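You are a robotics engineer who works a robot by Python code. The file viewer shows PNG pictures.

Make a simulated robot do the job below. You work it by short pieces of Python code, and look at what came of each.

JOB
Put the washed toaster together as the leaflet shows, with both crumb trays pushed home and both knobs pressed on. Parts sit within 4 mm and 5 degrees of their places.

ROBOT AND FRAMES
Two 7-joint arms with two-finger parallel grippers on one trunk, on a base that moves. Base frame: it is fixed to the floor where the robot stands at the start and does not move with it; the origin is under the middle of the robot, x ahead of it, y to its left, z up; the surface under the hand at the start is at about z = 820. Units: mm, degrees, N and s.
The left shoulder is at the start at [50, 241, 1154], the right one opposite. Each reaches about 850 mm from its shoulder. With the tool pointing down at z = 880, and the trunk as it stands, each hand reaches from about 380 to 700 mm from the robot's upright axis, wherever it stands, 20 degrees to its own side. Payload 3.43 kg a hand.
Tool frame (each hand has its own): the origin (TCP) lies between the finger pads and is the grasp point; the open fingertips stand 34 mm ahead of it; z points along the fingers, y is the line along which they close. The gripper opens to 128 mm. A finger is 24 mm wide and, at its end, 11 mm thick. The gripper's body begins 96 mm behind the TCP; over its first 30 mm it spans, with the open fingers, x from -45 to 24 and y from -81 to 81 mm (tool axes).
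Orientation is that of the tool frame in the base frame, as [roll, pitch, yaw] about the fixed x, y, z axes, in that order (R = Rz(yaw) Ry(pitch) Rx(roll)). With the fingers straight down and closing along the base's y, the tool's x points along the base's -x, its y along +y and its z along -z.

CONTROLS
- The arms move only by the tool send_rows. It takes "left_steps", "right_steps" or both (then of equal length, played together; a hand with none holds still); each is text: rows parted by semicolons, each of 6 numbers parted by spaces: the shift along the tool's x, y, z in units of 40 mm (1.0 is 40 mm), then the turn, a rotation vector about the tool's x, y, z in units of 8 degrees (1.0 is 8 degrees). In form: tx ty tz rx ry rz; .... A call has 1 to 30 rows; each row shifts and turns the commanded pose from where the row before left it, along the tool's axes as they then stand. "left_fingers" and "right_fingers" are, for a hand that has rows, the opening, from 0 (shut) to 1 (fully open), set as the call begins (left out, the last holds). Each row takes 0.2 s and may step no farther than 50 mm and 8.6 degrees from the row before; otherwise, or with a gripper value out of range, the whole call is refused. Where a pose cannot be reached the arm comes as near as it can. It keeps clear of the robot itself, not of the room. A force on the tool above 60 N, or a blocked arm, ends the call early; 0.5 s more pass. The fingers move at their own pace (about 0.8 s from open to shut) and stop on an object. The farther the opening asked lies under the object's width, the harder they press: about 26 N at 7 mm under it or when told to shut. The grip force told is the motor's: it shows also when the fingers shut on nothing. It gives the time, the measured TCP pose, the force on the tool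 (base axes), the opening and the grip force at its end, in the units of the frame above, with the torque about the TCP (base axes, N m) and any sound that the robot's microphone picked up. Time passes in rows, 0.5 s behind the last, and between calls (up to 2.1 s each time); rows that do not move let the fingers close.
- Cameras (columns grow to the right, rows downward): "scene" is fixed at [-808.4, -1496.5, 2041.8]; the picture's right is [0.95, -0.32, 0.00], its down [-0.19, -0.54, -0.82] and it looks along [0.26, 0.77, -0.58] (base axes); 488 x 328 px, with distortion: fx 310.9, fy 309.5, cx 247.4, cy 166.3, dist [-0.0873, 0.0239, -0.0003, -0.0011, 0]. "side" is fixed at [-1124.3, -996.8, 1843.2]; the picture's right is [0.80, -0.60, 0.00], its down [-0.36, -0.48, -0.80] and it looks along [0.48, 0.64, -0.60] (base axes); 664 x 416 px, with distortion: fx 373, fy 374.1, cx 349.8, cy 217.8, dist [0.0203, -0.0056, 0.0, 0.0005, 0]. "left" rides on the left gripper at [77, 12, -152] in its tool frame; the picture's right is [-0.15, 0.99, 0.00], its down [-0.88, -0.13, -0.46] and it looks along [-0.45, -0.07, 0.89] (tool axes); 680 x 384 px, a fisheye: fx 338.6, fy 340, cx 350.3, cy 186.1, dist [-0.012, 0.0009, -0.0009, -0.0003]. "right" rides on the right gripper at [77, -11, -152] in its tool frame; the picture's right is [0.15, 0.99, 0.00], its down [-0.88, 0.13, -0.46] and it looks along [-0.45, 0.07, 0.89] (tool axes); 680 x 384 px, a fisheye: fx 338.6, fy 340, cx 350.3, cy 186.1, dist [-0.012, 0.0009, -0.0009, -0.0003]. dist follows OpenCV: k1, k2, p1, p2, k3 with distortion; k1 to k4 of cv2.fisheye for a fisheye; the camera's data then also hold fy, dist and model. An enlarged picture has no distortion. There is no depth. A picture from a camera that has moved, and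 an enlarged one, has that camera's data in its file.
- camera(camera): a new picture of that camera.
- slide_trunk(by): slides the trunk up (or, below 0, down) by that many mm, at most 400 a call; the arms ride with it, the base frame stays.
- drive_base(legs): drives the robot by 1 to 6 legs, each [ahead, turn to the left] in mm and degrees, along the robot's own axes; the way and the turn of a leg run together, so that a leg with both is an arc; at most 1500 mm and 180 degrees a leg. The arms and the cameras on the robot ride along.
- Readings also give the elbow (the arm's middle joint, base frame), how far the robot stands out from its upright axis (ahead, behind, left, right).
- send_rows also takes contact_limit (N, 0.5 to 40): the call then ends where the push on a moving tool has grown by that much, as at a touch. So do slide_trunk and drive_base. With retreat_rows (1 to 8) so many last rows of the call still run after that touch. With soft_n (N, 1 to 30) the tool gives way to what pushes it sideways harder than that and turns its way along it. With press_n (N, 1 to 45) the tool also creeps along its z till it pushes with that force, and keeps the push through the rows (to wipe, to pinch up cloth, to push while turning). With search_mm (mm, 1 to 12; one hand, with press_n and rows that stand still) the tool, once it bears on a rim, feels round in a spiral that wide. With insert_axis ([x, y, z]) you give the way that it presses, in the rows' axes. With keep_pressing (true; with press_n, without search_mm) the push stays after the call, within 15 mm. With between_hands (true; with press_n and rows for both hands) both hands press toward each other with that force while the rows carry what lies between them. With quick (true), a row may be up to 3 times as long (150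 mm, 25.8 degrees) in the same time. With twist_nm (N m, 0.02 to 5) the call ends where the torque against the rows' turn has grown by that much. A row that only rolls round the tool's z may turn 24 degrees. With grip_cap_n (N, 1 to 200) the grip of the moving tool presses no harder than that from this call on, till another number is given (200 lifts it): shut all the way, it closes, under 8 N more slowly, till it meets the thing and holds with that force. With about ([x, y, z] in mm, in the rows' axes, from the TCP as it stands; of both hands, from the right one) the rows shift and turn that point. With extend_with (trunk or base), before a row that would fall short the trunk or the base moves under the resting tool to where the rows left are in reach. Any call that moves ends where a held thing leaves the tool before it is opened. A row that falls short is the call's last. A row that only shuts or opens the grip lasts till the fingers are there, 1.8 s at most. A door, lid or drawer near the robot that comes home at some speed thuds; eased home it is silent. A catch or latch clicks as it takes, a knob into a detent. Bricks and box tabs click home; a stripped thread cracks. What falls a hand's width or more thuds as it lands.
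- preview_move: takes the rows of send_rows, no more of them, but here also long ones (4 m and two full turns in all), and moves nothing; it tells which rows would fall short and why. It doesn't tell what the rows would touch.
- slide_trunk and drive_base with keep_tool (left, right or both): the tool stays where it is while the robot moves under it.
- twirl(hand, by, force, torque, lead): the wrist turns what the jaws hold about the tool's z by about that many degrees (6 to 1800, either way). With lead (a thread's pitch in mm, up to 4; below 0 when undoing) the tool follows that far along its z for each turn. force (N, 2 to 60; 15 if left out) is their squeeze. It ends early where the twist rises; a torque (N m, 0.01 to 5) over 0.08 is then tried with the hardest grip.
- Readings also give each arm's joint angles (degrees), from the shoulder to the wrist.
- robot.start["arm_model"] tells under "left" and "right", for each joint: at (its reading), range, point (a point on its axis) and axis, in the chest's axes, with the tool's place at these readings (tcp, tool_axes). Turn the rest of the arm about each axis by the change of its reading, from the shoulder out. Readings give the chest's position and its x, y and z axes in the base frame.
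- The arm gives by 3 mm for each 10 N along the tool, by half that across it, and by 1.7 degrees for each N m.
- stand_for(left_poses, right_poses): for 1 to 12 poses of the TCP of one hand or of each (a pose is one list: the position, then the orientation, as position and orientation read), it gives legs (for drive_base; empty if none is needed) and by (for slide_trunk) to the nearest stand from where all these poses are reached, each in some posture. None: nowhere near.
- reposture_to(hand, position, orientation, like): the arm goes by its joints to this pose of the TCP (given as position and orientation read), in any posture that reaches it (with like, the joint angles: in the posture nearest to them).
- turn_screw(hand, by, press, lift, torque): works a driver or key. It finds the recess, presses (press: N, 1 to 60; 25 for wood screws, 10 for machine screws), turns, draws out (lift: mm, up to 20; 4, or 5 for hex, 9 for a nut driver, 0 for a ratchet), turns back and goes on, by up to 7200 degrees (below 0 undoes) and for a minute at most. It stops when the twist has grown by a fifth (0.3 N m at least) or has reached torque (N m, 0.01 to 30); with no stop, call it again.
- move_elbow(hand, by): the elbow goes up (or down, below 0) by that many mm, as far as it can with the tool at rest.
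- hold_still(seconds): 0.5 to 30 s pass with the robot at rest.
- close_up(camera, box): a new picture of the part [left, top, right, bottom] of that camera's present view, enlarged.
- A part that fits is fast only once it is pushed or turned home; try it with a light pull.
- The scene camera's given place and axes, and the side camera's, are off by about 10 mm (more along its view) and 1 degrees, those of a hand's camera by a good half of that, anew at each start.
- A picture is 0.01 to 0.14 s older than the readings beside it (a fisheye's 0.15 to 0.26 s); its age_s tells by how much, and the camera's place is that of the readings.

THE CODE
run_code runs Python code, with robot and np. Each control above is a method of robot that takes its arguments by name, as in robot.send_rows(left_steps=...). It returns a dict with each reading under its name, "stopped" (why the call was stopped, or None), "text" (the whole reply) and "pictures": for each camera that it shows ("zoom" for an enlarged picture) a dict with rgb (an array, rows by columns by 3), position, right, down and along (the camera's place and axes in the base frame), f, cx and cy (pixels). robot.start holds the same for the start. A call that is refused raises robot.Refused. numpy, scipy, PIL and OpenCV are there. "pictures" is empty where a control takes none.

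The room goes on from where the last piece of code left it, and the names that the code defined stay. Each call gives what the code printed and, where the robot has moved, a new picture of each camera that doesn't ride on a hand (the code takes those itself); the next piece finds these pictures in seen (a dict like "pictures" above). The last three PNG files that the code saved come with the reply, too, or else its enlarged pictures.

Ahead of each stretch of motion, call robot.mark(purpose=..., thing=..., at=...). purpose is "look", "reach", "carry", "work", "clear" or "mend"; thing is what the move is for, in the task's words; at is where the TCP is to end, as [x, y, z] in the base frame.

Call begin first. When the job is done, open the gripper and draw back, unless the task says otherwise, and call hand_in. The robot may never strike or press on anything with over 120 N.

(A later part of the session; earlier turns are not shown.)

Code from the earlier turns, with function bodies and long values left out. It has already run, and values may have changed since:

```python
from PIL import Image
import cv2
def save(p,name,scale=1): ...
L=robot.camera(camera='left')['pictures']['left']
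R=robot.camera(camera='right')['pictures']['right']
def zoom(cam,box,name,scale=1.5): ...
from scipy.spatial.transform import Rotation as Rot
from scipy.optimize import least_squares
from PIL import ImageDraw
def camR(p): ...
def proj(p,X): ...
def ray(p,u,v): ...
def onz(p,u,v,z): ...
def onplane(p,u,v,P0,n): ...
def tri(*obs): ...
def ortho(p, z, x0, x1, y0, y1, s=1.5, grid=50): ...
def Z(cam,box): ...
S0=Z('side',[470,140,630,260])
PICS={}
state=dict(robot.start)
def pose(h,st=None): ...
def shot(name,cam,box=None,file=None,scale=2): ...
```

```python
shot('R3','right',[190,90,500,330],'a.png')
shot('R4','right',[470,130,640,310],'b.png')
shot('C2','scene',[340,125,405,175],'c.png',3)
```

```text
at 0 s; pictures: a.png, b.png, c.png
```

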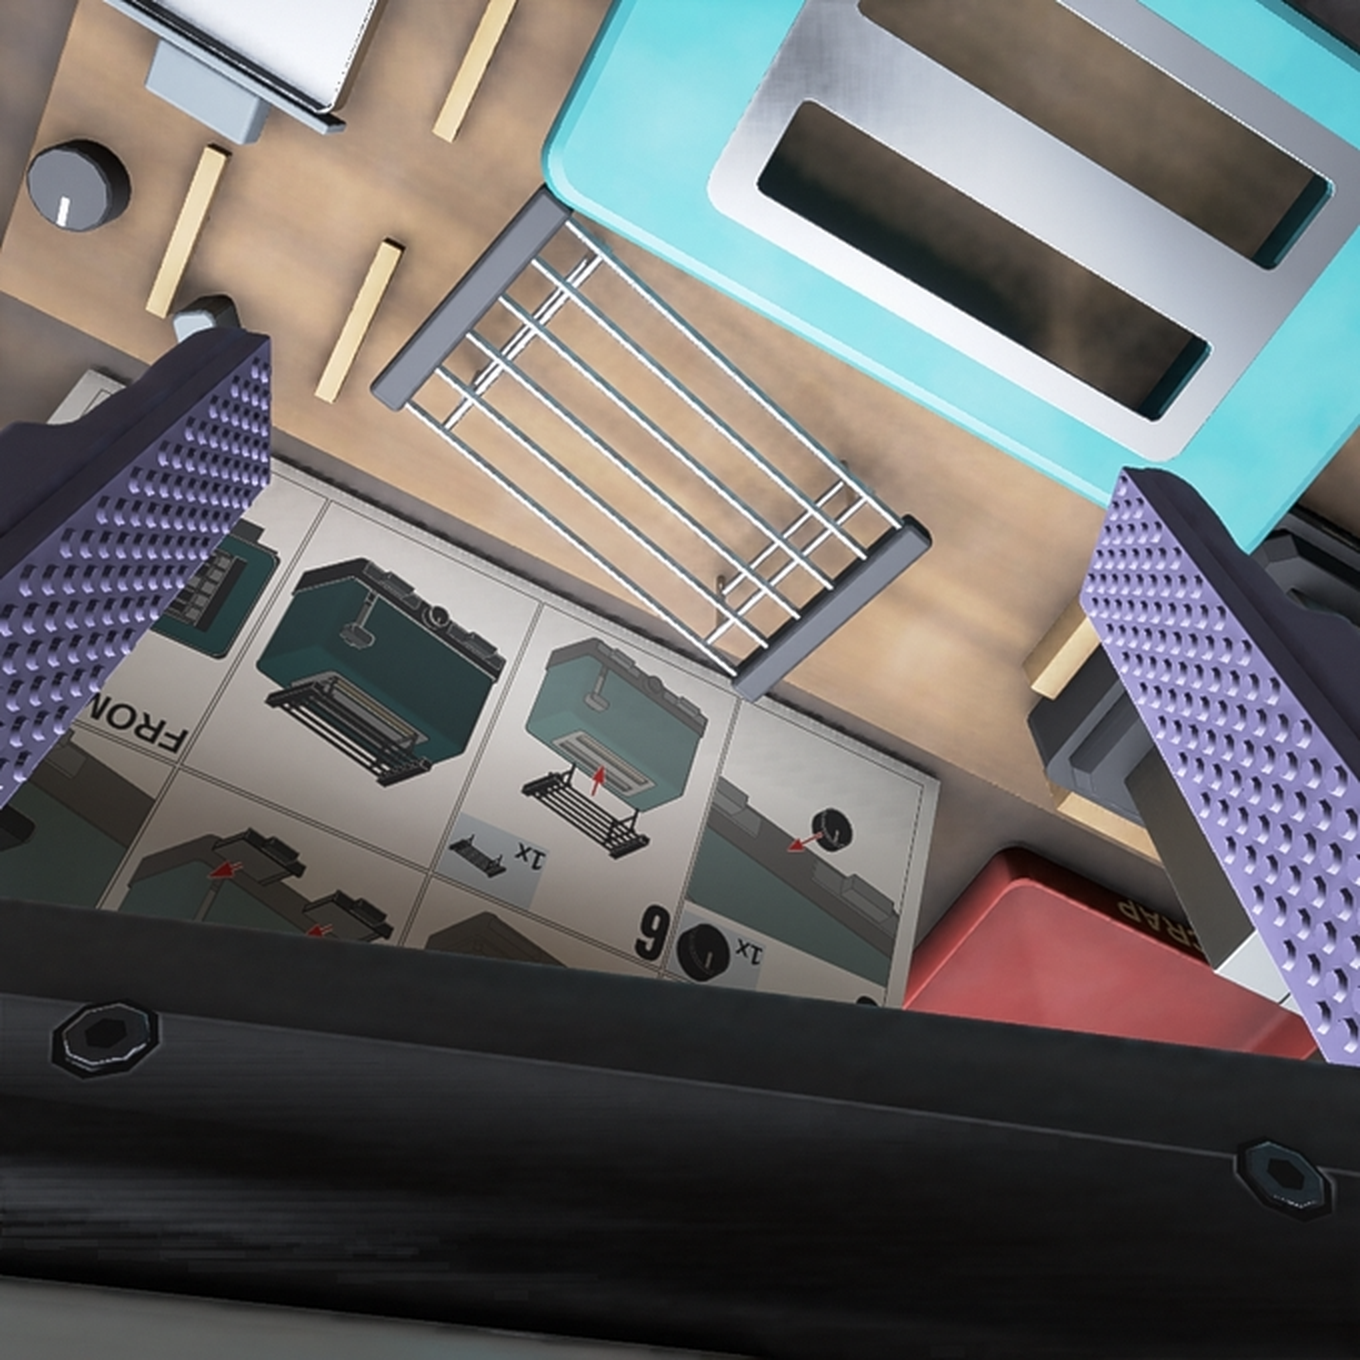

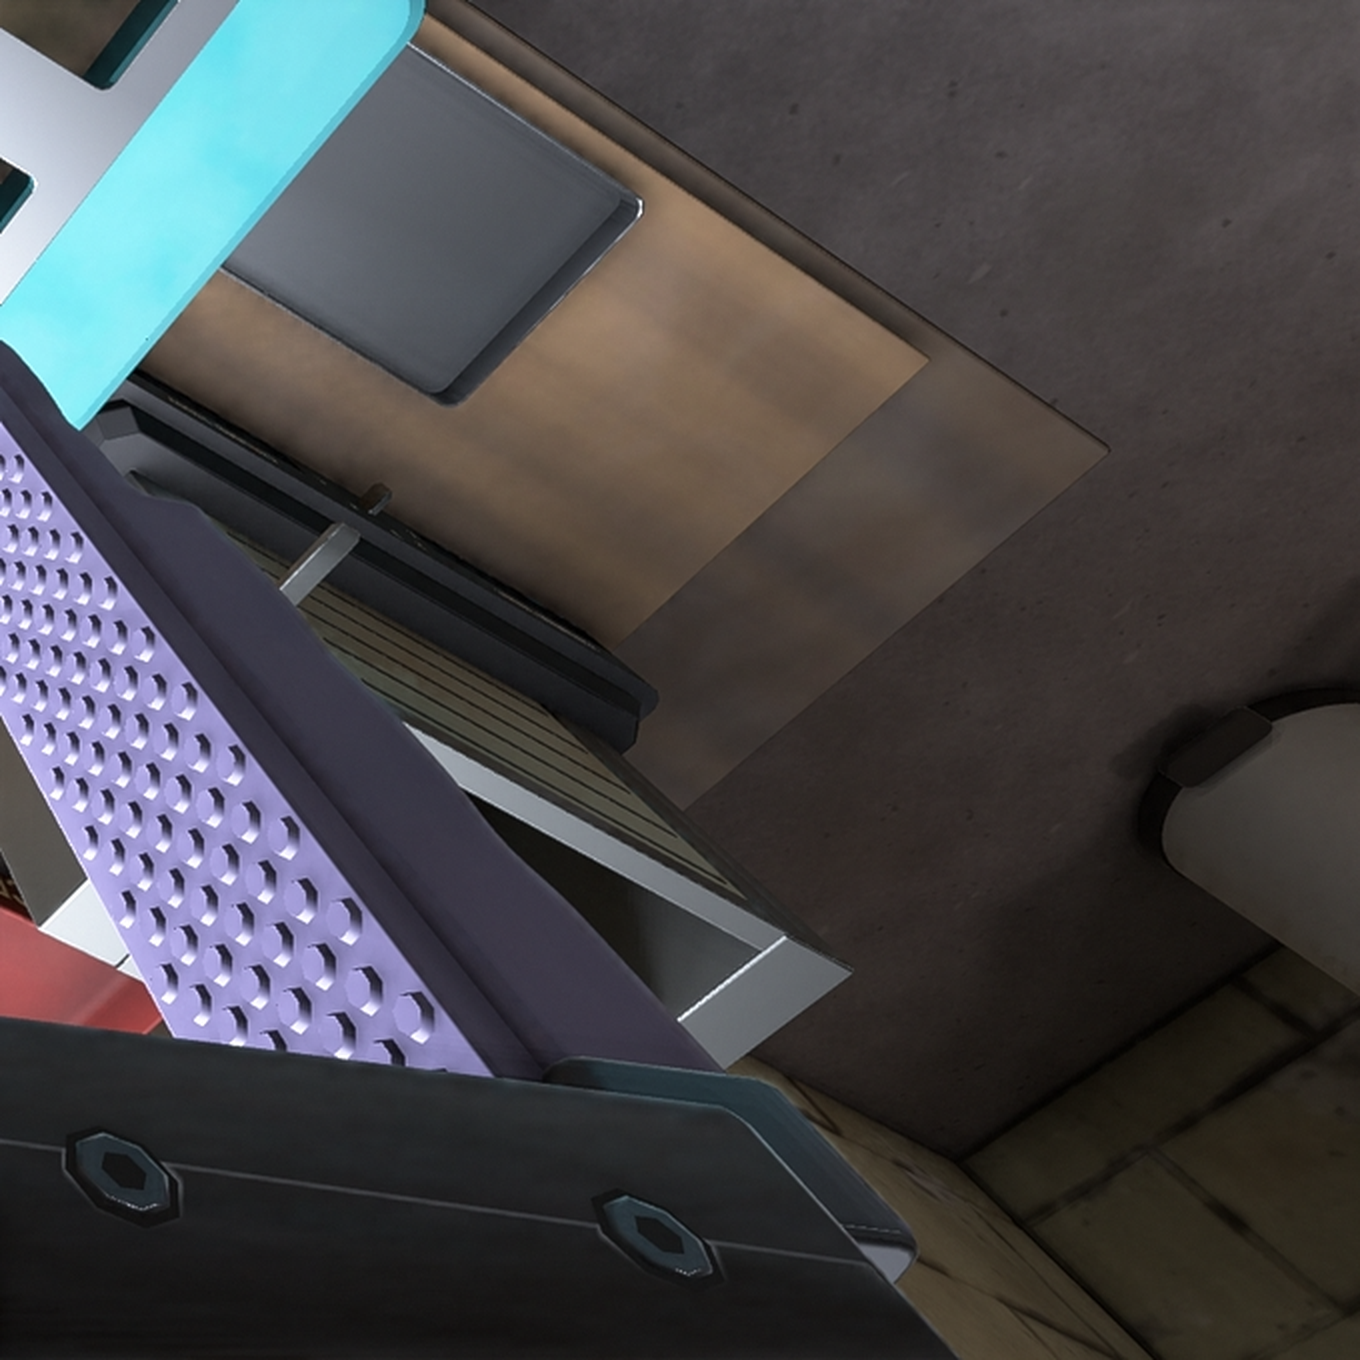

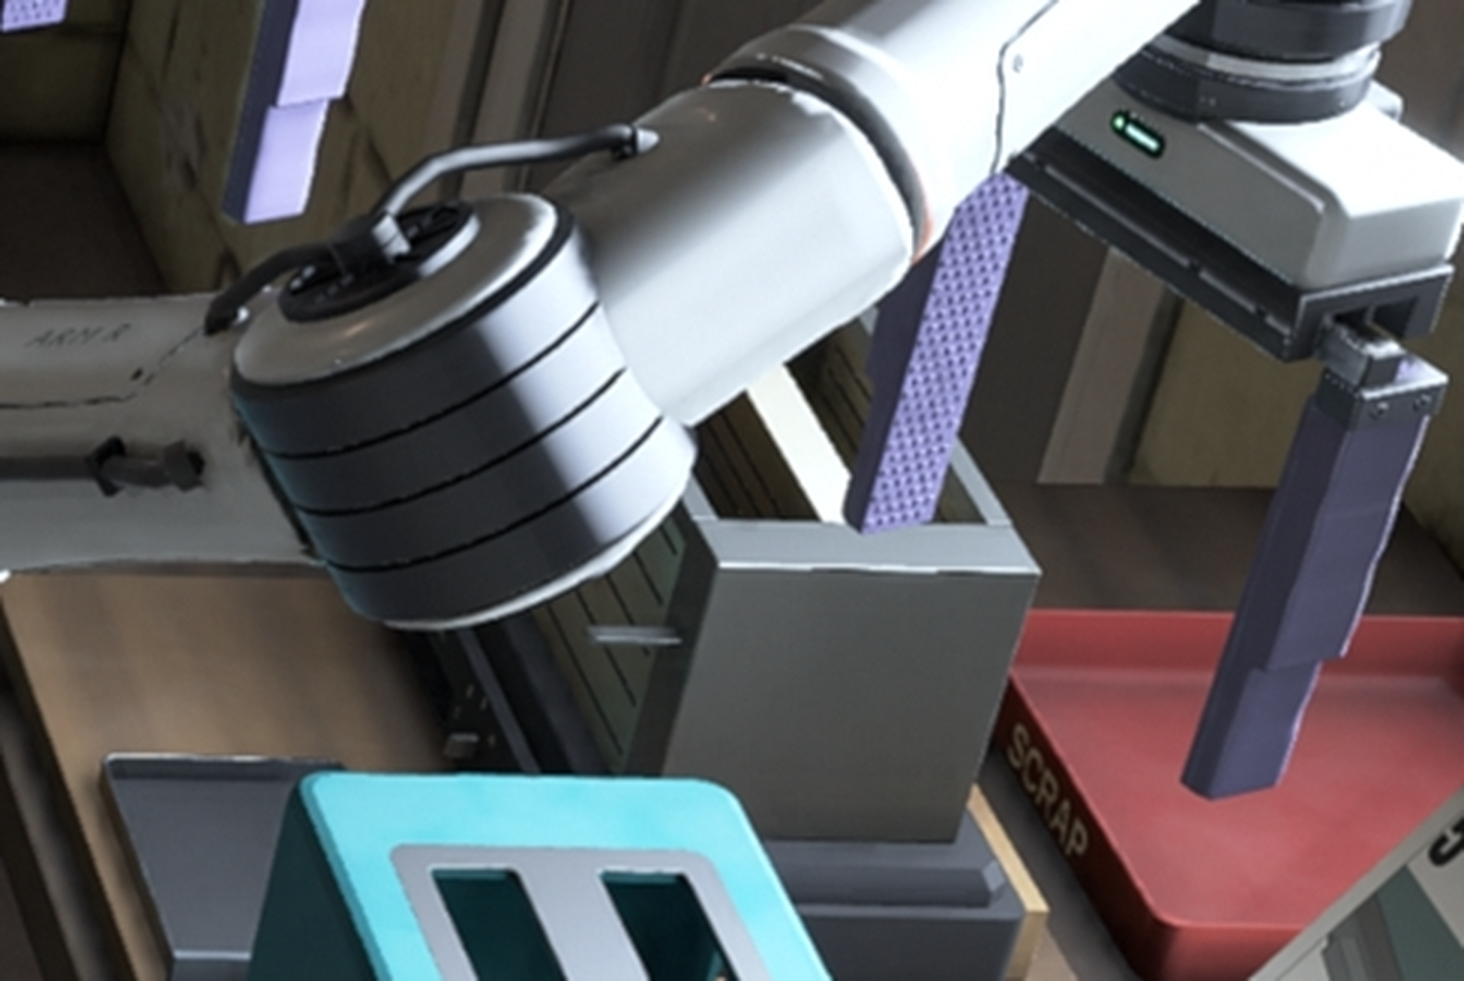

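```python
OBS=[]
def add(pic,**k):
    for n,(u,v) in k.items(): OBS.append((pic,n,u,v))
add('L1',noR=(476,641),niR=(497,733),noL=(980,737),niL=(984,818),fiR=(517,808),foR=(537,888),fiL=(990,891),foL=(993,964),bNR=(97,309),bFR=(359,1052),dO=(346,1003),dI=(339,983))
add('R1',noR=(483,447),niR=(420,555),noL=(920,740),niL=(851,828),fiR=(369,644),foR=(316,739),fiL=(793,905),foL=(730,985))
add('R2',bFR=(255,1044),dO=(376,942),dI=(385,895),Anr=(1160,461),Anl=(1193,483),Afr=(1017,779),Afl=(1049,799),Bnr=(932,967),Bnl=(965,985),Bfr=(814,1236),Bfl=(843,1248),Cfr=(523,1086),Cfl=(555,1101))
add('S1',noL=(255,157),niL=(304,150),noR=(434,304),niR=(483,295),fiL=(344,141),foL=(391,134),fiR=(527,286),foR=(575,278),bFR=(1177,707),dO=(1077,661),dI=(1059,666),Anl=(601,596),Anr=(611,605),Afl=(722,569),Afr=(733,578),Bnl=(800,554),Bnr=(810,562),Bfl=(919,528),Bfr=(930,536),Cfl=(1030,615),Cfr=(1041,624))
add('C1',noL=(461,303),niL=(507,303),noR=(524,444),niR=(574,444),fiL=(550,304),foL=(595,305),fiR=(619,447),foR=(668,447),bNR=(505,906),bFR=(1121,922),dO=(1031,861),dI=(1011,860))
add('L2',cFR=(144,964),cBR=(116,1277),cFL=(1039,1101),bNL=(1225,284))
add('C2',cFR=(718,566),cBR=(1040,573))
add('R4',cBR=(42,927),cFL=(853,970),bNL=(929,361))
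add('R3',cBR=(1214,969))
# fingertip observations: pic, hand, tool point, tool pose, u, v
FOBS=[]
def addf(pic,h,pt,u,v,tp=None): FOBS.append((pic,h,np.array(pt,float),tp or pose(h),u,v))
for pt,u,v in [((12,-64,34),270,336),((-12,-64,34),271,474),((12,64,34),1124,467),((-12,64,34),1081,600)]: addf('R3','right',pt,u,v)
for pt,u,v in [((12,-64,34),133,469),((-12,-64,34),188,637),((12,64,34),1275,296),((-12,64,34),1274,487)]: addf('L2','left',pt,u,v)
for pt,u,v in [((12,64,34),862,532),((-12,64,34),932,521),((12,-64,34),1182,779),((12,-75,34),1210,799),((-12,-75,34),1277,787)]: addf('C2','right',pt,u,v)
for pt,u,v in [((12,-64,34),224,211),((12,-75,34),245,223),((-12,-75,34),302,214)]: addf('C2','left',pt,u,v)
CAL={c:np.zeros(6) for c in ['left','right','scene','side']}
def cor(p,cal=None):
    if isinstance(p,str): p=PICS[p]
    c=(cal or CAL)[p['cam']]; Rc=camR(p); q=dict(p)
    q['position']=p['position']+c[:3]@Rc
    Rn=Rot.from_rotvec(np.radians(c[3:])).as_matrix()@Rc
    q['right'],q['down'],q['along']=Rn
    return q
def px(p,u,v):
    s=p['scale']; return (u+.5)/s-.5,(v+.5)/s-.5
def O(n,u,v): p=cor(n); return (p,)+px(p,u,v)
def PZ(n,u,v,z): return onz(*O(n,u,v),z)
def PP(n,u,v,P0,nn): return onplane(*O(n,u,v),P0,nn)
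def PJ(n,X): p=cor(n); return (proj(p,X)+.5)*p['scale']-.5
def bundle(extra=None,verbose=True):
    global CAL,PT
    names=sorted({o[1] for o in OBS}); names=[n for n in names if len({o[0] for o in OBS if o[1]==n})>1]
    X0=np.array([tri(*[O(o[0],o[2],o[3]) for o in OBS if o[1]==n])[0] for n in names]); cams=list(CAL)
    ob=[o for o in OBS if o[1] in names]
    def un(x): return {c:x[6*i:6*i+6] for i,c in enumerate(cams)},dict(zip(names,x[24:].reshape(-1,3)))
    def res(x):
        cal,P=un(x); r=[]; cp={n:cor(n,cal) for n in {o[0] for o in ob}|{o[0] for o in FOBS}}
        for pic,n,u,v in ob:
            p=cp[pic]; d=np.linalg.norm(P[n]-p['position']); sig=np.hypot(0.8,0.4*p['f']/d)
            r+=list((proj(p,P[n])-px(p,u,v))/sig)
        for pic,h,pt,(t,Rt),u,v in FOBS:
            p=cp[pic]; X=t+Rt@pt; d=np.linalg.norm(X-p['position']); sig=np.hypot(0.8,0.7*p['f']/d)
            r+=list((proj(p,X)-px(p,u,v))/sig)
        for c in cams:
            s=(4,.5) if c in('left','right') else (10,1)
            r+=list(cal[c][:3]/s[0])+list(cal[c][3:]/s[1])
        if extra: r+=list(extra(P))
        return np.array(r)
    s=least_squares(res,np.r_[np.concatenate([CAL[c] for c in cams]),X0.ravel()],loss='soft_l1',f_scale=1.5)
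    CAL,PT=un(s.x); r=res(s.x)
    if verbose:
        print('rms',np.sqrt(np.mean(r**2)))
        for c in cams: print(c,np.round(CAL[c],2).tolist())
        for i,o in enumerate(ob+FOBS):
            if np.hypot(*r[2*i:2*i+2])>2: print('  res',o[:2],r[2*i:2*i+2])
def ex(P):
    sl=[P[n][2] for n in ['noR','niR','noL','niL','fiR','foR','fiL','foL']]
    b=[P[n][2] for n in ['bNR','bFR','bNL']]; c=[P[n][2] for n in ['cFR','cBR','cFL']]
    return list((sl-np.mean(sl))/.3)+list((b-np.mean(b))/.3)+list((c-np.mean(c))/.3)
bundle(ex)
for n in PT: print(n,PT[n])
```

```text
rms 0.553717549131398
left [-7.38, -3.76, 8.4, -0.63, -0.11, -0.55]
right [3.85, 1.05, 6.22, -0.75, 0.1, 0.8]
scene [2.71, 2.45, 1.04, -0.27, 0.51, 0.41]
side [-2.24, 2.64, 0.2, 0.39, 0.65, 0.15]
  res ('R3', 'right') [0.2 2.3]
Afl [ 345.2 -534.7  844.7]
Afr [ 342.2 -541.6  845. ]
Anl [ 280.4 -510.8  843.6]
Anr [ 277.4 -517.6  843.9]
Bfl [ 452.4 -575.   845.1]
Bfr [ 450.5 -581.6  845.2]
Bnl [ 387.5 -550.5  844. ]
Bnr [ 384.3 -557.4  844.9]
Cfl [ 428.2 -640.2  844.5]
Cfr [ 425.6 -646.9  844.8]
bFR [ 428.4 -710.5  835.9]
bNL [387.4  91.2 835.9]
bNR [ 130.5 -599.1  835.8]
cBR [ 542.6 -235.2 1004.3]
cFL [ 520.    -4.7 1004.4]
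cFR [ 447.6 -199.6 1004.5]
dI [ 385.6 -670.2  854.5]
dO [ 395.7 -673.1  854.7]
fiL [ 345.8 -289.9  966.7]
fiR [ 297.  -420.4  966.7]
foL [ 371.3 -299.9  966.7]
foR [ 322.6 -429.8  966.7]
niL [ 322.4 -281.7  966.7]
niR [ 274.2 -411.9  966.8]
noL [ 297.2 -271.8  966.7]
noR [ 248.3 -401.8  966.7]
at 0 s; pictures: none, as the robot has not moved
```

```python
YAW=-20.4
RB=Rot.from_euler('z',YAW,degrees=True).as_matrix()
def B(u,v=None,z=None): return (np.array(u,float) if v is None else np.array([u,v,z],float))@RB.T
def toB(X): return np.asarray(X,float)@RB
def plane_view(n,O0,e1,e2,a0,a1,b0,b1,s=4,grid=10,gain=1,gamma=1,lab=None):
    # picture right = e1 (a0->a1), picture up = e2 (b0 bottom -> b1 top); board coords
    p=cor(n); sa=np.sign(a1-a0); sb=np.sign(b1-b0)
    A=a0+sa*np.arange(int(abs(a1-a0)*s))/s; Bb=b1-sb*np.arange(int(abs(b1-b0)*s))/s
    AA,BB=np.meshgrid(A,Bb); X=np.array(O0,float)+AA[...,None]*np.array(e1,float)+BB[...,None]*np.array(e2,float)
    uv=proj(p,B(X)).astype(np.float32); a=cv2.remap(p['rgb'],uv[...,0],uv[...,1],cv2.INTER_CUBIC)
    a=(np.clip(a/255*gain,0,1)**gamma*255).astype(np.uint8)
    im=Image.fromarray(a); d=ImageDraw.Draw(im); lab=lab or grid
    if grid:
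        ga=np.arange(np.ceil(min(a0,a1)/grid)*grid,max(a0,a1),grid); gb=np.arange(np.ceil(min(b0,b1)/grid)*grid,max(b0,b1),grid)
        for x in ga:
            X_=abs(x-a0)*s
            if x%lab==0: d.text((X_+1,0),'%g'%x,fill='yellow')
            for y in gb:
                Y_=abs(b1-y)*s; d.line([(X_-2,Y_),(X_+2,Y_)],fill='red'); d.line([(X_,Y_-2),(X_,Y_+2)],fill='red')
        for y in gb:
            if y%lab==0: d.text((0,abs(b1-y)*s),'%g'%y,fill='yellow')
    return im
def top(n,z,u0,u1,v0,v1,**k): return plane_view(n,(0,0,z),(0,1,0),(1,0,0),v1,v0,u0,u1,**k)
def front(n,u,v0,v1,z0,z1,**k): return plane_view(n,(u,0,0),(0,1,0),(0,0,1),v1,v0,z0,z1,**k)
for n in PT: print(n,toB(PT[n]),end='; ')
top('R1',966.7,320,510,-370,-70).save('a.png')
shot('L3','left',[245,170,440,260])
top('L2',880,430,560,-80,230,gamma=.55).save('b.png')
front('L3',460,-80,230,825,900,gamma=.45,s=4.5).save('c.png')
```

```text
Afl [ 509.9 -380.9  844.7]; Afr [ 509.5 -388.4  845. ]; Anl [ 440.8 -381.   843.6]; Anr [ 440.4 -388.4  843.9]; Bfl [ 624.5 -381.2  845.1]; Bfr [ 625.  -388.1  845.2]; Bnl [ 555.  -380.9  844. ]; Bnr [ 554.5 -388.5  844.9]; Cfl [ 624.5 -450.8  844.5]; Cfr [ 624.4 -458.   844.8]; bFR [ 649.2 -516.6  835.9]; bNL [331.4 220.5 835.9]; bNR [ 331.1 -516.1  835.8]; cBR [ 590.5  -31.4 1004.3]; cFL [ 489.   176.8 1004.4]; cFR [ 489.1  -31.1 1004.5]; dI [ 595.  -493.8  854.5]; dO [ 605.5 -493.   854.7]; fiL [ 425.2 -151.2  966.7]; fiR [ 424.9 -290.5  966.7]; foL [ 452.5 -151.7  966.7]; foR [ 452.2 -290.4  966.7]; niL [ 400.3 -151.7  966.7]; niR [ 400.5 -290.5  966.8]; noL [ 373.3 -151.1  966.7]; noR [ 372.8 -290.1  966.7];
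at 0 s; pictures: a.png, b.png, c.png
```

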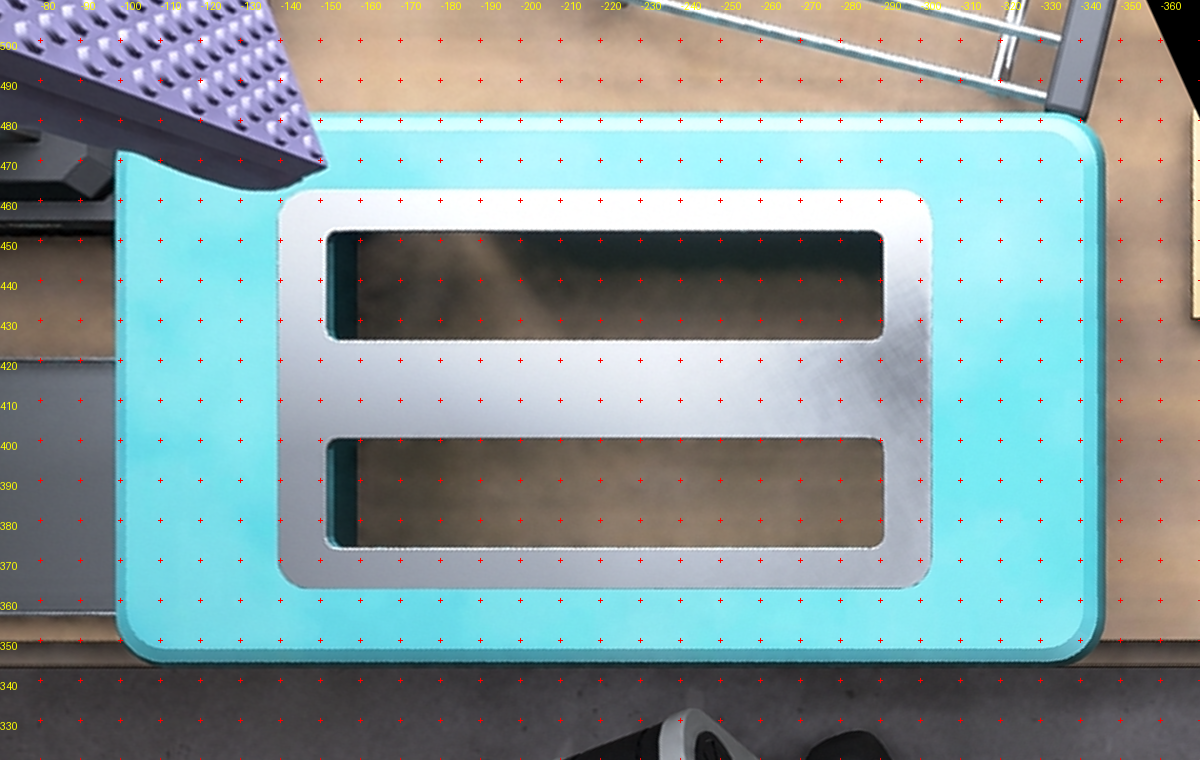

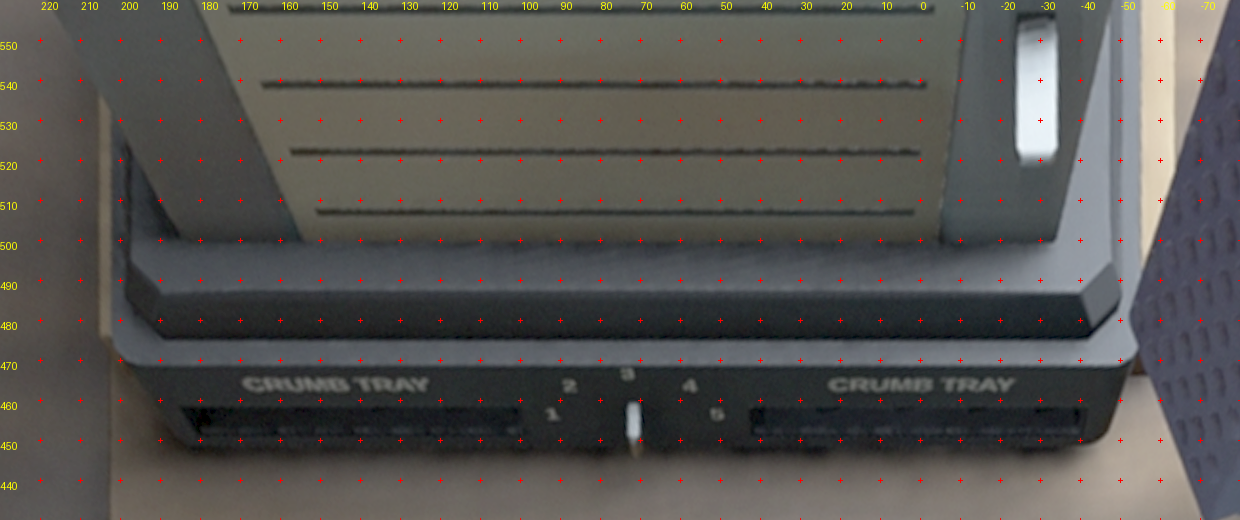

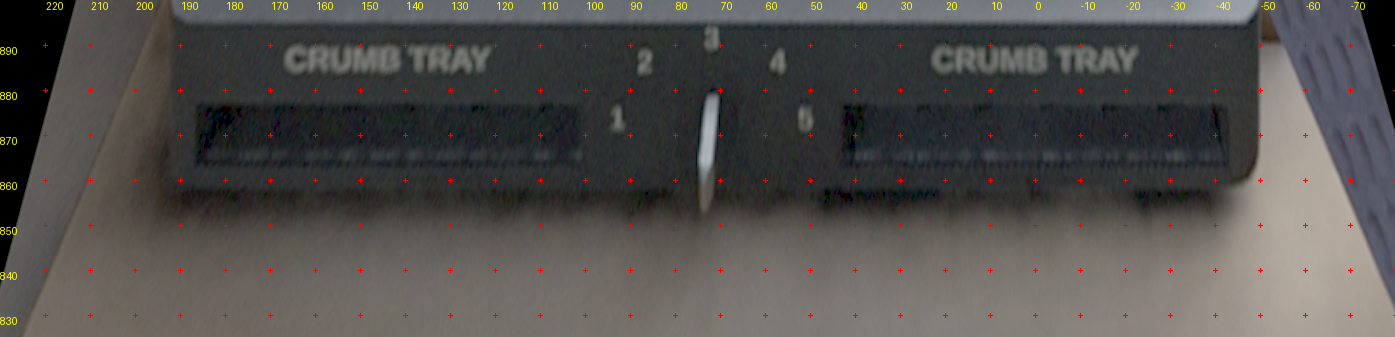

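```python
from scipy.spatial.transform import Slerp
def RT(head,tilt=0,roll=0):
    """tool z down, tilted by `tilt` toward the board heading `head` (deg from +u); camera on the back side"""
    return Rot.from_euler('z',YAW+head,degrees=True).as_matrix()@Rot.from_euler('y',-tilt,degrees=True).as_matrix()@np.diag([-1.,1,-1])@Rot.from_euler('z',roll,degrees=True).as_matrix()
def rows_from(p0,R0,poses):
    out=[]
    for p,Rm in poses:
        t=R0.T@(np.array(p)-p0)/40; w=np.degrees(Rot.from_matrix(R0.T@Rm).as_rotvec())/8
        out.append(' '.join('%.4f'%x for x in np.r_[t,w])); p0,R0=np.array(p,float),Rm
    return out
def path(start,wps,vmax=40,wmax=8.0,n=None,smooth=25,ease=True):
    """dense flowing path through waypoints [(p,R)], corners rounded"""
    W=[start]+list(wps); P=[];Q=[]
    for (a,Ra),(b,Rb) in zip(W[:-1],W[1:]):
        rv=Rot.from_matrix(Ra.T@Rb).as_rotvec(); k=max(2,int(max(np.linalg.norm(np.array(b)-a),np.degrees(np.linalg.norm(rv))*vmax/wmax)))
        for s in np.arange(k)/k: P.append(np.array(a)+(np.array(b)-a)*s); Q.append((Rot.from_matrix(Ra)*Rot.from_rotvec(rv*s)).as_quat())
    P.append(np.array(W[-1][0],float)); Q.append(Rot.from_matrix(W[-1][1]).as_quat()); P=np.array(P);Q=np.array(Q)
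    for i in range(1,len(Q)):
        if Q[i]@Q[i-1]<0: Q[i]*=-1
    if smooth and len(W)>2:
        h=min(smooth,len(P)-1); ker=np.ones(2*h+1)/(2*h+1)
        def sm(A):
            E=np.r_[2*A[0]-A[h:0:-1],A,2*A[-1]-A[-2:-h-2:-1]]; return np.stack([np.convolve(E[:,j],ker,'valid') for j in range(A.shape[1])],1)
        P=sm(P);Q=sm(Q)
    Rr=Rot.from_quat(Q); c=np.maximum(np.linalg.norm(np.diff(P,axis=0),axis=1)/vmax,np.degrees((Rr[:-1].inv()*Rr[1:]).magnitude())/wmax)+1e-9
    S=np.r_[0,np.cumsum(c)]
    def prof(m):
        w=np.ones(m)
        if ease and m>=3: w[0]=w[-1]=.45
        if ease and m>=8: w[1]=w[-2]=.8; w[0]=w[-1]=.35
        return w
    m=n or 1
    while n is None and prof(m).sum()<S[-1]: m+=1
    s=np.minimum(np.cumsum(prof(m))/prof(m).sum()*S[-1],S[-1]); sl=Slerp(S,Rr)
    return [(np.array([np.interp(x,S,P[:,j]) for j in range(3)]),sl(x).as_matrix()) for x in s]
CMD={h:pose(h) for h in('left','right')}
def report(r,hs):
    print('t',r['t'],'stopped:',r['stopped'])
    for h in hs:
        p,Rm=pose(h,r); e=np.degrees(Rot.from_matrix(Rm@CMD[h][1].T).as_rotvec())
        print(h,'B',toB(p),'err',toB(p-CMD[h][0]),np.round(toB(e),2),'F',toB(r[h+'_contact_force']),'T',np.round(toB(r[h+'_wrist_torque']),2).tolist(),'gap',r[h+'_finger_gap'],r[h+'_finger_force'],'q',r[h+'_joint angles'])
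    for k in r:
        if k not in robot.start: print(k,r[k])
    print('chest',r['chest position'])
def send(right=None,left=None,rf=None,lf=None,quiet=False,**kw):
    global state
    D={h:v for h,v in(('right',right),('left',left)) if v}; N=len(list(D.values())[0]); nc=int(np.ceil(N/30)); sz=int(np.ceil(N/nc))
    for i in range(0,N,sz):
        a=dict(kw)
        for h,v in D.items():
            a[h+'_steps']='; '.join(rows_from(*CMD[h],v[i:i+sz])); f=rf if h=='right' else lf
            if f is not None: a[h+'_fingers']=float(np.clip(f/128,0,1))
        r=robot.send_rows(**a); state=r
        for h,v in D.items(): CMD[h]=pose(h) if (r['stopped'] or 'press_n' in kw or 'soft_n' in kw) else v[i:i+sz][-1]
        if r['stopped']: break
    if not quiet: report(r,D)
    return r
def preview(wps,h='right'):
    r=robot.preview_move(**{h+'_steps':'; '.join(rows_from(*CMD[h],wps))}); print(r['text']); return r
SH=np.array([412.7,-221.0,966.7]); CH=np.array([539.8,72.8,1004.4])
wp=[(B(SH+[0,0,70]),RT(-90)),(B(SH+[0,0,5]),RT(-90)),(B(SH+[0,0,100]),RT(-90)),(B(SH+[20,20,200]),RT(-150)),(B(490,-90,1170),RT(-210)),(B(CH+[0,0,165]),RT(-270)),(B(CH+[0,0,15]),RT(-270))]
r=preview(wp); print(r.keys())
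LP=(B(340,335,1040),RT(-60,28))
r=preview([(B(300,200,1150),RT(-20,10)),LP],'left')
```

```text
right hand would fall short: row 6, 7 (row 6: joint 2 at its end (1 is at the shoulder); short by 93.0 mm and 33.0 degrees; another posture of the arm reaches the last pose; with extend_with the robot looks for a place from which the rows are in reach)
dict_keys(['stopped', 'text', 'right hand would fall short', 'pictures'])
left hand would fall short: row 2 (row 2: joint 6, 7 at its end (1 is at the shoulder); short by 70.0 mm and 18.0 degrees; another posture of the arm reaches the last pose; with extend_with the robot looks for a place from which the rows are in reach)
at 0 s; pictures: scene, side
```

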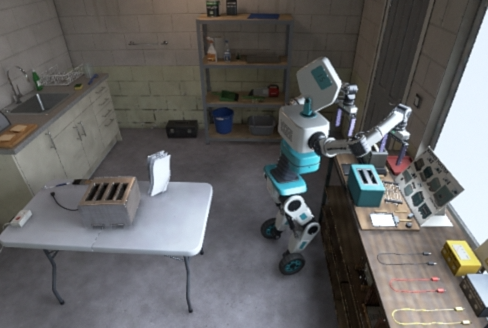

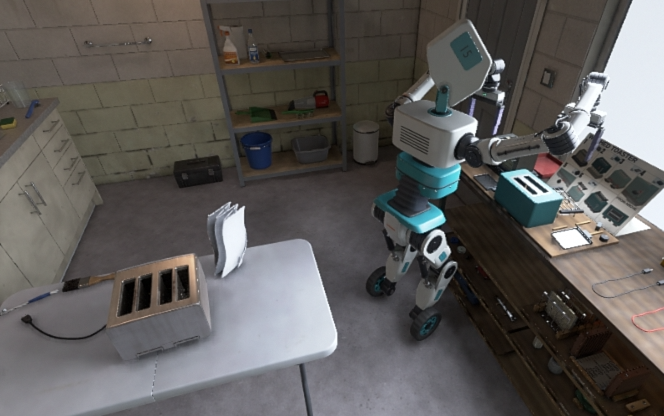

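```python
AM=robot.start['arm_model']
def rotm(a,t):
    a=a/np.linalg.norm(a); K=np.array([[0,-a[2],a[1]],[a[2],0,-a[0]],[-a[1],a[0],0]]); return np.eye(3)+np.sin(t)*K+(1-np.cos(t))*K@K
def fk(h,q):
    m=AM[h]; Rm=np.eye(3); t=np.zeros(3); pts=[];ax=[]
    for i in range(7):
        P=np.array(m['point'][i]); a=np.array(m['axis'][i]); pts.append(Rm@P+t); ax.append(Rm@a)
        Ri=rotm(a,np.radians(q[i]-m['at'][i])); t=Rm@(P-Ri@P)+t; Rm=Rm@Ri
    return Rm@np.array(m['tcp'])+t, Rm@np.array(m['tool_axes']).T, np.array(pts),np.array(ax)
def ik(h,p,Rm,q0,chest=(0,0,1153.7),it=60,mg=2):
    lim=np.array(AM[h]['range'])+[mg,-mg]; q=np.clip(np.array(q0,float),*lim.T); p=np.array(p)-chest
    for i in range(it):
        t,Rt,pts,ax=fk(h,q); e=np.r_[p-t,200*Rot.from_matrix(Rm@Rt.T).as_rotvec()]
        if np.linalg.norm(e)<.3: break
        J=np.r_[np.cross(ax,t-pts).T,200*ax.T]; free=np.ones(7,bool)
        for k in range(4):
            Jf=J*free; dq=np.degrees(Jf.T@np.linalg.solve(Jf@Jf.T+100*np.eye(6),e)); dq*=min(1,12/max(np.abs(dq).max(),1e-9))
            bad=((q+dq<lim[:,0])&(q<=lim[:,0]+1e-6))|((q+dq>lim[:,1])&(q>=lim[:,1]-1e-6))
            if not (bad&free).any(): break
            free&=~bad
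        q=np.clip(q+dq,*lim.T)
    return q,np.linalg.norm(e),pts[3]+chest
def allik(h,p,Rm,chest=(0,0,1153.7),n=40):
    rng=np.random.default_rng(0); lim=np.array(AM[h]['range']); S=[]
    for i in range(n):
        q,e,el=ik(h,p,Rm,rng.uniform(*lim.T),chest)
        if e<1 and all(np.abs(q-s[0]).max()>20 for s in S): S.append((q,el))
    for q,el in sorted(S,key=lambda s:s[0][2]): print('  ',np.round(q),'elbow',np.round(el))
    return S
def track(h,wps,q0=None,chest=(0,0,1153.7),start=None):
    q=np.array(q0 if q0 is not None else state[h+'_joint angles']); st=start or fk(h,q)[:2]
    if start is None: st=(st[0]+chest,st[1])
    for w in wps:
        em=0
        for p,Rm in path(st,[w],ease=False): q,e,el=ik(h,p,Rm,q,chest); em=max(em,e)
        print(np.round(toB(w[0])),np.round(q),'err %.0f max %.0f'%(e,em),'elbow',np.round(el)); st=w
    return q
for z in (1153.7,1229): print(z); track('right',wp,chest=(0,0,z))
allik('right',*wp[5]); print(); allik('right',*wp[5],chest=(0,0,1229));
```

```text
1153.7
[ 413. -221. 1037.] [  6. 132.  -1. 127. -52.  71. -41.] err 0 max 0 elbow [  49. -473. 1360.]
[ 413. -221.  972.] [ -3. 130.  -5. 132. -62.  60. -37.] err 0 max 0 elbow [  79. -480. 1350.]
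[ 413. -221. 1067.] [  8. 133.   1. 125. -48.  75. -43.] err 0 max 0 elbow [  40. -467. 1366.]
[ 433. -201. 1167.] [  6. 145.   8. 108. -34.  85.   7.] err 0 max 0 elbow [  45. -416. 1410.]
[ 490.  -90. 1170.] [-24. 145.  41.  91. -41.  91.  84.] err 0 max 0 elbow [ 170. -408. 1387.]
[ 540.   73. 1169.] [-63. 145.  93.  78. -71.  99. 165.] err 75 max 75 elbow [ 271. -403. 1301.]
[ 540.   73. 1019.] [-64. 145.  72.  92. -70.  77. 164.] err 46 max 55 elbow [ 291. -403. 1264.]
1229
[ 413. -221. 1037.] [ -4. 124.  -3. 132. -67.  63. -33.] err 0 max 0 elbow [  81. -498. 1401.]
[ 413. -221.  972.] [-17. 123.  -3. 132. -79.  53. -27.] err 0 max 0 elbow [ 118. -502. 1383.]
[ 413. -221. 1067.] [  1. 126.  -2. 131. -62.  67. -36.] err 0 max 0 elbow [  67. -493. 1409.]
[ 433. -201. 1167.] [  3. 144.   3. 118. -38.  72.   9.] err 0 max 0 elbow [  57. -422. 1482.]
[ 490.  -90. 1170.] [-25. 145.  33. 101. -43.  77.  85.] err 0 max 0 elbow [ 175. -410. 1458.]
[ 540.   73. 1169.] [-64. 145.  83.  88. -70.  88. 163.] err 50 max 50 elbow [ 290. -403. 1343.]
[ 540.   73. 1019.] [-64. 145.  60.  97. -71.  63. 164.] err 54 max 54 elbow [ 292. -405. 1336.]
   [ 141.    3. -145.   56.  -24.   91.  137.] elbow [ 260. -247. 1383.]
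   [ 131.   11. -120.   56.  134.  -98.  -33.] elbow [ 287. -286. 1349.]
   [115.  15. -84.  56. -76. 113. 156.] elbow [ 326. -302. 1284.]
   [ 115.   15.  -84.   56.  104. -113.  -24.] elbow [ 326. -302. 1284.]

   [ 138.    6. -145.   69.  -27.   78.  141.] elbow [ 269. -262. 1448.]
   [ 124.   18. -114.   68.  124.  -91.  -25.] elbow [ 305. -317. 1389.]
   [100.  19. -72.  69. -88. 113. 162.] elbow [ 344. -323. 1288.]
   [ 100.   19.  -72.   69.   92. -113.  -18.] elbow [ 344. -323. 1288.]
at 0 s; pictures: none, as the robot has not moved
```

```python
def eul(Rm): return Rot.from_matrix(Rm).as_euler('xyz',degrees=True).tolist()
def P6(p,Rm): return list(map(float,p))+eul(Rm)
def sf(name,poses,h='right',back=0):
    r=robot.stand_for(**{h+'_poses':[P6(p+[back,0,0],Rm) for p,Rm in poses]}); print(name,back,r['text'].replace('\n',' | '))
def tipat(pb,Rm,d=34): return (B(pb)-Rm[:,2]*d,Rm)
print('pick'); allik('right',B(SH+[0,0,110]),RT(-90),n=60)
sf('shell',wp)
for back in (0,100):
    sf('t2pick20',[tipat([535,-455,842],RT(180,20))],back=back)
    for v in (0,146):
        sf('ins20 v%d'%v,[tipat([u,v,848],RT(0,20)) for u in (315,455)],back=back)
        sf('ins40 v%d'%v,[tipat([u,v,848],RT(0,40,180)) for u in (315,455)],back=back)
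    sf('t1pick',[tipat([385,-62,842],RT(90,40,180))],back=back)
    sf('lever35',[tipat([u,-17,965],RT(0,55,180)) for u in (420,460)],back=back)
    sf('lever0',[tipat([u,-17,965],RT(0,90,180)) for u in (420,460)],back=back)
    sf('dialpick',[tipat([600,-494,841],RT(180,12))],back=back)
    sf('dialins',[tipat([u,73,861],RT(0,78,180)) for u in (430,465)],back=back)
```

```text
pick
   [ 161.   77. -134.  124.  -64.  104.  -25.] elbow [  90. -539. 1230.]
   [ 160.   77. -133.  124.  116. -105.  155.] elbow [  91. -540. 1229.]
   [ 134.   80. -104.  124.  -66.  110.  -23.] elbow [ 106. -543. 1202.]
   [ 117.   80.  -85.  124.  113. -113.  159.] elbow [ 115. -543. 1188.]
   [  9. 137.  -0. 124. 136. -74. 133.] elbow [  35. -451. 1382.]
   [  3. 115.  17. 124. 122. -92. 148.] elbow [  62. -519. 1292.]
   [ -4. 109.  28. 124. -61.  98. -29.] elbow [  75. -532. 1261.]
   [ -12.  105.   38.  124.  117. -102.  154.] elbow [  85. -537. 1241.]
   [-32. 101.  61. 124. -65. 108. -24.] elbow [  99. -542. 1214.]
   [-56. 100.  87. 124. -67. 112. -22.] elbow [ 111. -543. 1194.]
   [ -58.  100.   90.  124.  113. -112.  158.] elbow [ 112. -543. 1192.]
   [ 167.  -21.  140.  124. -152.  -62.   59.] elbow [ 133. -142. 1436.]
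   [ 167.  -21.  140.  124.   28.   62. -121.] elbow [ 132. -142. 1437.]
shell 0 legs: [[0.0, 15.0]] | by: 0.0
t2pick20 0 legs: [[0.0, 71.6], [-237.2, 0.0], [0.0, -71.6]] | by: 0.0
ins20 v0 0 legs: [[0.0, -15.0]] | by: 0.0
ins40 v0 0 legs: [[-75.0, 0.0]] | by: 0.0
ins20 v146 0 legs: [[-75.0, 0.0]] | by: 0.0
ins40 v146 0 legs: [[-75.0, 0.0]] | by: 0.0
t1pick 0 legs: [] | by: 0.0
lever35 0 legs: [[0.0, -90.0], [-75.0, 0.0], [0.0, 90.0]] | by: -200.0
code14:5: UserWarning: Gimbal lock detected. Setting third angle to zero since it is not possible to uniquely determine all angles.
  r=robot.stand_for(**{h+'_poses':[P6(p+[back,0,0],Rm) for p,Rm in poses]}); print(name,back,r['text'].replace('\n',' | '))
lever0 0 legs: [[-75.0, 0.0]] | by: 0.0
dialpick 0 legs: [[0.0, 71.6], [-237.2, 0.0], [0.0, -56.6]] | by: 0.0
dialins 0 legs: [] | by: 0.0
t2pick20 100 legs: [[0.0, 71.6], [-237.2, 0.0], [0.0, -41.6]] | by: 0.0
ins20 v0 100 legs: [[-75.0, 0.0]] | by: 0.0
ins40 v0 100 legs: [] | by: 0.0
ins20 v146 100 legs: [[0.0, -90.0], [-75.0, 0.0], [0.0, 90.0]] | by: 0.0
ins40 v146 100 legs: [] | by: 0.0
t1pick 100 legs: [] | by: 0.0
lever35 100 legs: [[-75.0, 0.0]] | by: 0.0
lever0 100 legs: [] | by: 0.0
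dialpick 100 legs: [[0.0, 71.6], [-474.3, 0.0], [0.0, -11.6]] | by: 0.0
dialins 100 legs: [] | by: 0.0
at 0 s; pictures: scene, side
```

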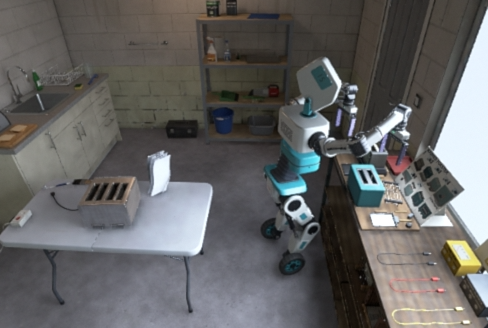

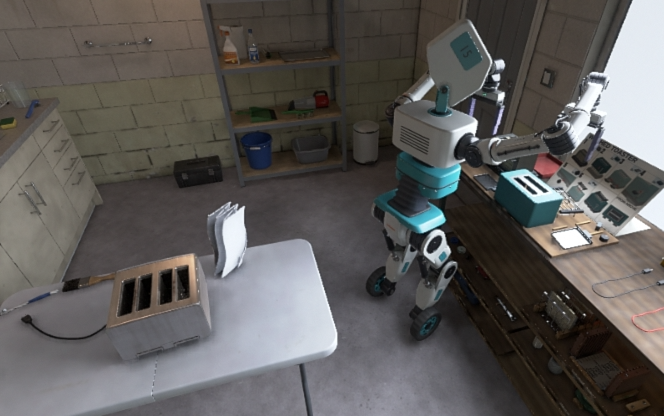

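```python
import warnings; warnings.filterwarnings('ignore')
K={}
K['shp']=(B(SH+[0,0,10]),RT(-90)); K['shh']=(B(CH+[0,0,165]),RT(-270)); K['shh2']=(B(CH+[0,0,165]),RT(-90)); K['shd']=(B(CH+[0,0,15]),RT(-270))
K['t2p']=tipat([535,-455,842],RT(180,20)); K['t2i']=tipat([315,0,848],RT(0,20)); K['t2e']=tipat([455,0,848],RT(0,20))
K['t1p']=tipat([385,-62,842],RT(90,40,180)); K['t1i']=tipat([315,146,848],RT(0,40,180)); K['t1e']=tipat([455,146,848],RT(0,40,180))
K['li']=tipat([420,-17,965],RT(0,85,180)); K['dp']=tipat([600,-494,841],RT(180,12)); K['di']=tipat([430,73,861],RT(0,78,180))
K['rk']=(B(CH+[0,0,90]),RT(-90))
for k in K: sf(k,[K[k]])
sf('all',[K[k] for k in K if k not in('shh2','shd')])
sf('noshell',[K[k] for k in K if not k.startswith('sh')])
sf('noshell,rk',[K[k] for k in K if not k.startswith('sh') and k!='rk'])
for k in ['t2p','dp','di','t2i','li']: print(k); allik('right',*K[k],n=30)
```

```text
shp 0 legs: [] | by: 0.0
shh 0 legs: [[0.0, 63.4], [167.7, 0.0], [0.0, -63.4]] | by: 0.0
shh2 0 legs: [[0.0, 63.4], [167.7, 0.0], [0.0, -63.4]] | by: 0.0
shd 0 legs: [[0.0, 15.0]] | by: 0.0
t2p 0 legs: [[0.0, 71.6], [-237.2, 0.0], [0.0, -71.6]] | by: 0.0
t2i 0 legs: [[0.0, -15.0]] | by: 0.0
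t2e 0 legs: [[0.0, -90.0], [-75.0, 0.0], [0.0, 90.0]] | by: 0.0
t1p 0 legs: [] | by: 0.0
t1i 0 legs: [[-75.0, 0.0]] | by: 0.0
t1e 0 legs: [] | by: 0.0
li 0 legs: [[-75.0, 0.0]] | by: 0.0
dp 0 legs: [[0.0, 71.6], [-237.2, 0.0], [0.0, -56.6]] | by: 0.0
di 0 legs: [] | by: 0.0
rk 0 legs: [[0.0, 15.0]] | by: 0.0
all 0 legs: [[0.0, 56.3], [-270.4, 0.0], [0.0, 3.7]] | by: 0.0
noshell 0 legs: [[0.0, 56.3], [-270.4, 0.0], [0.0, 3.7]] | by: 0.0
noshell,rk 0 legs: [[0.0, 56.3], [-270.4, 0.0], [0.0, 3.7]] | by: 0.0
t2p
   [ 115.   68. -145.   56.  -64.   90.   -1.] elbow [ 171. -525. 1191.]
   [ 64.  73. -63.  56. -96. 107.   2.] elbow [ 151. -532. 1114.]
   [-57. 125.   1.  56. 144. -79. 170.] elbow [ 209. -495. 1235.]
   [-64. 112.  32.  56. -62.  89.  -1.] elbow [ 173. -524. 1195.]
   [ 68.  21.  71.  56. 106. 112. -55.] elbow [ 315. -370. 1056.]
   [  78.   19.   86.   56.  -93. -102.  124.] elbow [ 331. -361. 1097.]
   [ 98.  22. 115.  56.  51.  84. -49.] elbow [ 328. -376. 1184.]
   [115.  35. 145.  56.  10.  74. -32.] elbow [ 282. -428. 1242.]
dp
   [ 101.   59. -145.   30.  -50.   86.  -17.] elbow [ 220. -500. 1171.]
   [  73.   62.  -64.   30. -106.  100.  -14.] elbow [ 205. -507. 1116.]
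   [  65.   59.  -37.   30. -126.  105.  -16.] elbow [ 210. -501. 1097.]
   [ 74.  36.  65.  30. 118. 103. -42.] elbow [ 284. -437. 1094.]
   [ 81.  34.  84.  30. -85. -97. 136.] elbow [ 293. -432. 1117.]
   [ 89.  35. 107.  30.  68.  90. -43.] elbow [ 293. -434. 1145.]
   [ 96.  37. 126.  30.  45.  85. -39.] elbow [ 286. -442. 1167.]
   [101.  42. 145.  30.  22.  82. -34.] elbow [ 273. -456. 1182.]
di
   [ -2.   5. -63. 113. 104.  88.  71.] elbow [  51. -250.  843.]
   [  -7.    2.  -58.  113.  -80.  -82. -110.] elbow [  22. -234.  844.]
   [-27. -14. -43. 113.  84.  56.  69.] elbow [ -70. -151.  882.]
   [ -33.  -21.  -38.  113. -103.  -47. -109.] elbow [ -90. -118.  905.]
t2i
li
   [  2.  20. -70. 139. 101.  98.  60.] elbow [  66. -329.  856.]
   [ -22.    7.  -53.  139.  -88.  -70. -123.] elbow [ -57. -262.  863.]
   [ -38.   -8.  -43.  138.  -96.  -48. -122.] elbow [-128. -187.  905.]
   [-50. -21. -39. 138.  73.  30.  64.] elbow [-160. -118.  960.]
at 0 s; pictures: scene, side
```

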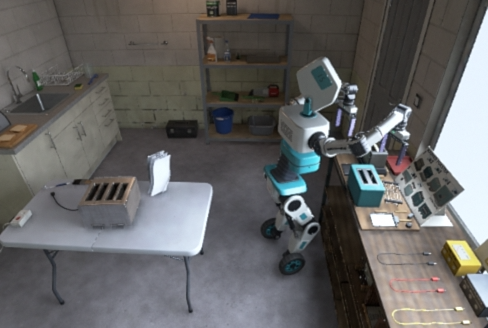

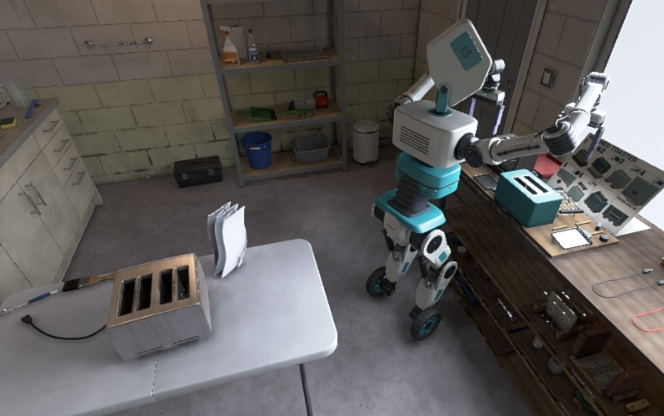

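```python
for k in K: print(k,end=': '); preview([K[k]])
```

```text
shp: every row is in reach
shh: right hand would fall short: row 1 (row 1: joint 6, 7 at its end (1 is at the shoulder); short by 157.0 mm and 29.0 degrees; another posture of the arm reaches the last pose; with extend_with the robot looks for a place from which the rows are in reach)
shh2: right hand would fall short: row 1 (row 1: joint 2 at its end (1 is at the shoulder); short by 96.0 mm and 28.0 degrees; another posture of the arm reaches the last pose; with extend_with the robot looks for a place from which the rows are in reach)
shd: right hand would fall short: row 1 (row 1: joint 1, 7 at its end (1 is at the shoulder); short by 155.0 mm and 26.0 degrees; another posture of the arm reaches the last pose; with extend_with the robot looks for a place from which the rows are in reach)
t2p: right hand would fall short: row 1 (row 1: joint 6, 7 at its end (1 is at the shoulder); short by 326.0 mm and 147.0 degrees; another posture of the arm reaches the last pose; with extend_with the robot looks for a place from which the rows are in reach)
t2i: right hand would fall short: row 1 (row 1: joint 4 at its end (1 is at the shoulder); short by 182.0 mm and 12.0 degrees; no clear posture reaches the last pose from here; it does with the base -200.0 mm ahead and 0.0 to the left; it does with the tool turned by [-11.0, 27.0, -7.0] degrees about the base axes; with extend_with the robot looks for a place from which the rows are in reach)
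t2e: right hand would fall short: row 1 (row 1: the arm would meet the other arm; short by 41.0 mm and 3.0 degrees; the last pose is in reach with the trunk moved by 50.0 mm; with extend_with the robot looks for a place from which the rows are in reach)
t1p: every row is in reach
t1i: right hand would fall short: row 1 (row 1: the arm would meet the other arm; short by 342.0 mm and 97.0 degrees; the last pose is in reach with the trunk moved by 50.0 mm; with extend_with the robot looks for a place from which the rows are in reach)
t1e: right hand would fall short: row 1 (row 1: joint 1, 7 at its end (1 is at the shoulder); short by 318.0 mm and 95.0 degrees; another posture of the arm reaches the last pose; with extend_with the robot looks for a place from which the rows are in reach)
li: right hand would fall short: row 1 (row 1: the arm would meet the other arm; short by 221.0 mm and 101.0 degrees; no clear posture reaches the last pose from here; it does with the base -100.0 mm ahead and 0.0 to the left; with extend_with the robot looks for a place from which the rows are in reach)
dp: right hand would fall short: row 1 (row 1: joint 6, 7 at its end (1 is at the shoulder); short by 361.0 mm and 148.0 degrees; another posture of the arm reaches the last pose; with extend_with the robot looks for a place from which the rows are in reach)
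di: right hand would fall short: row 1 (row 1: the arm would meet the other arm; short by 315.0 mm and 105.0 degrees; another posture of the arm reaches the last pose; with extend_with the robot looks for a place from which the rows are in reach)
rk: right hand would fall short: row 1 (row 1: joint 1, 2 at its end (1 is at the shoulder); short by 76.0 mm and 22.0 degrees; another posture of the arm reaches the last pose; with extend_with the robot looks for a place from which the rows are in reach)
at 0 s; pictures: scene, side
```

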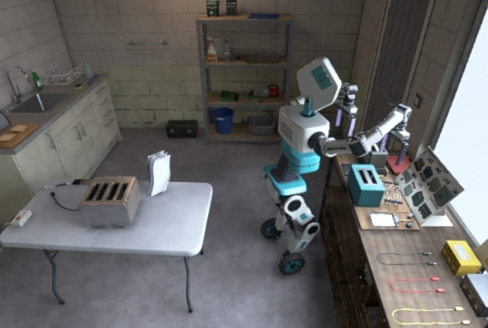

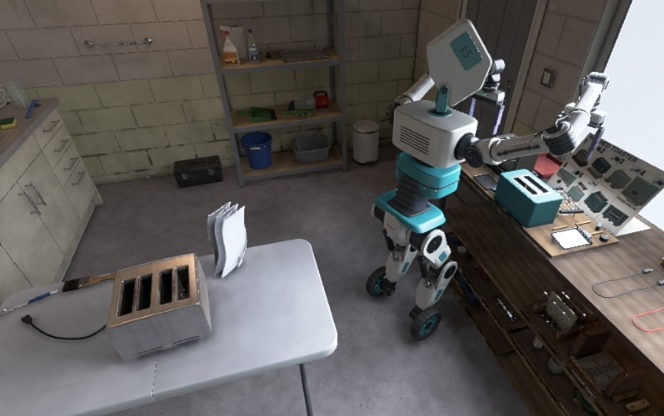

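```python
shot('S2','side',[455,50,625,175],'a.png',2)
shot('C3','scene',[250,60,430,280],'b.png',3)
shot('S3','side',[350,100,520,350],'c.png',2)
```

```text
at 0 s; pictures: a.png, b.png, c.png
```

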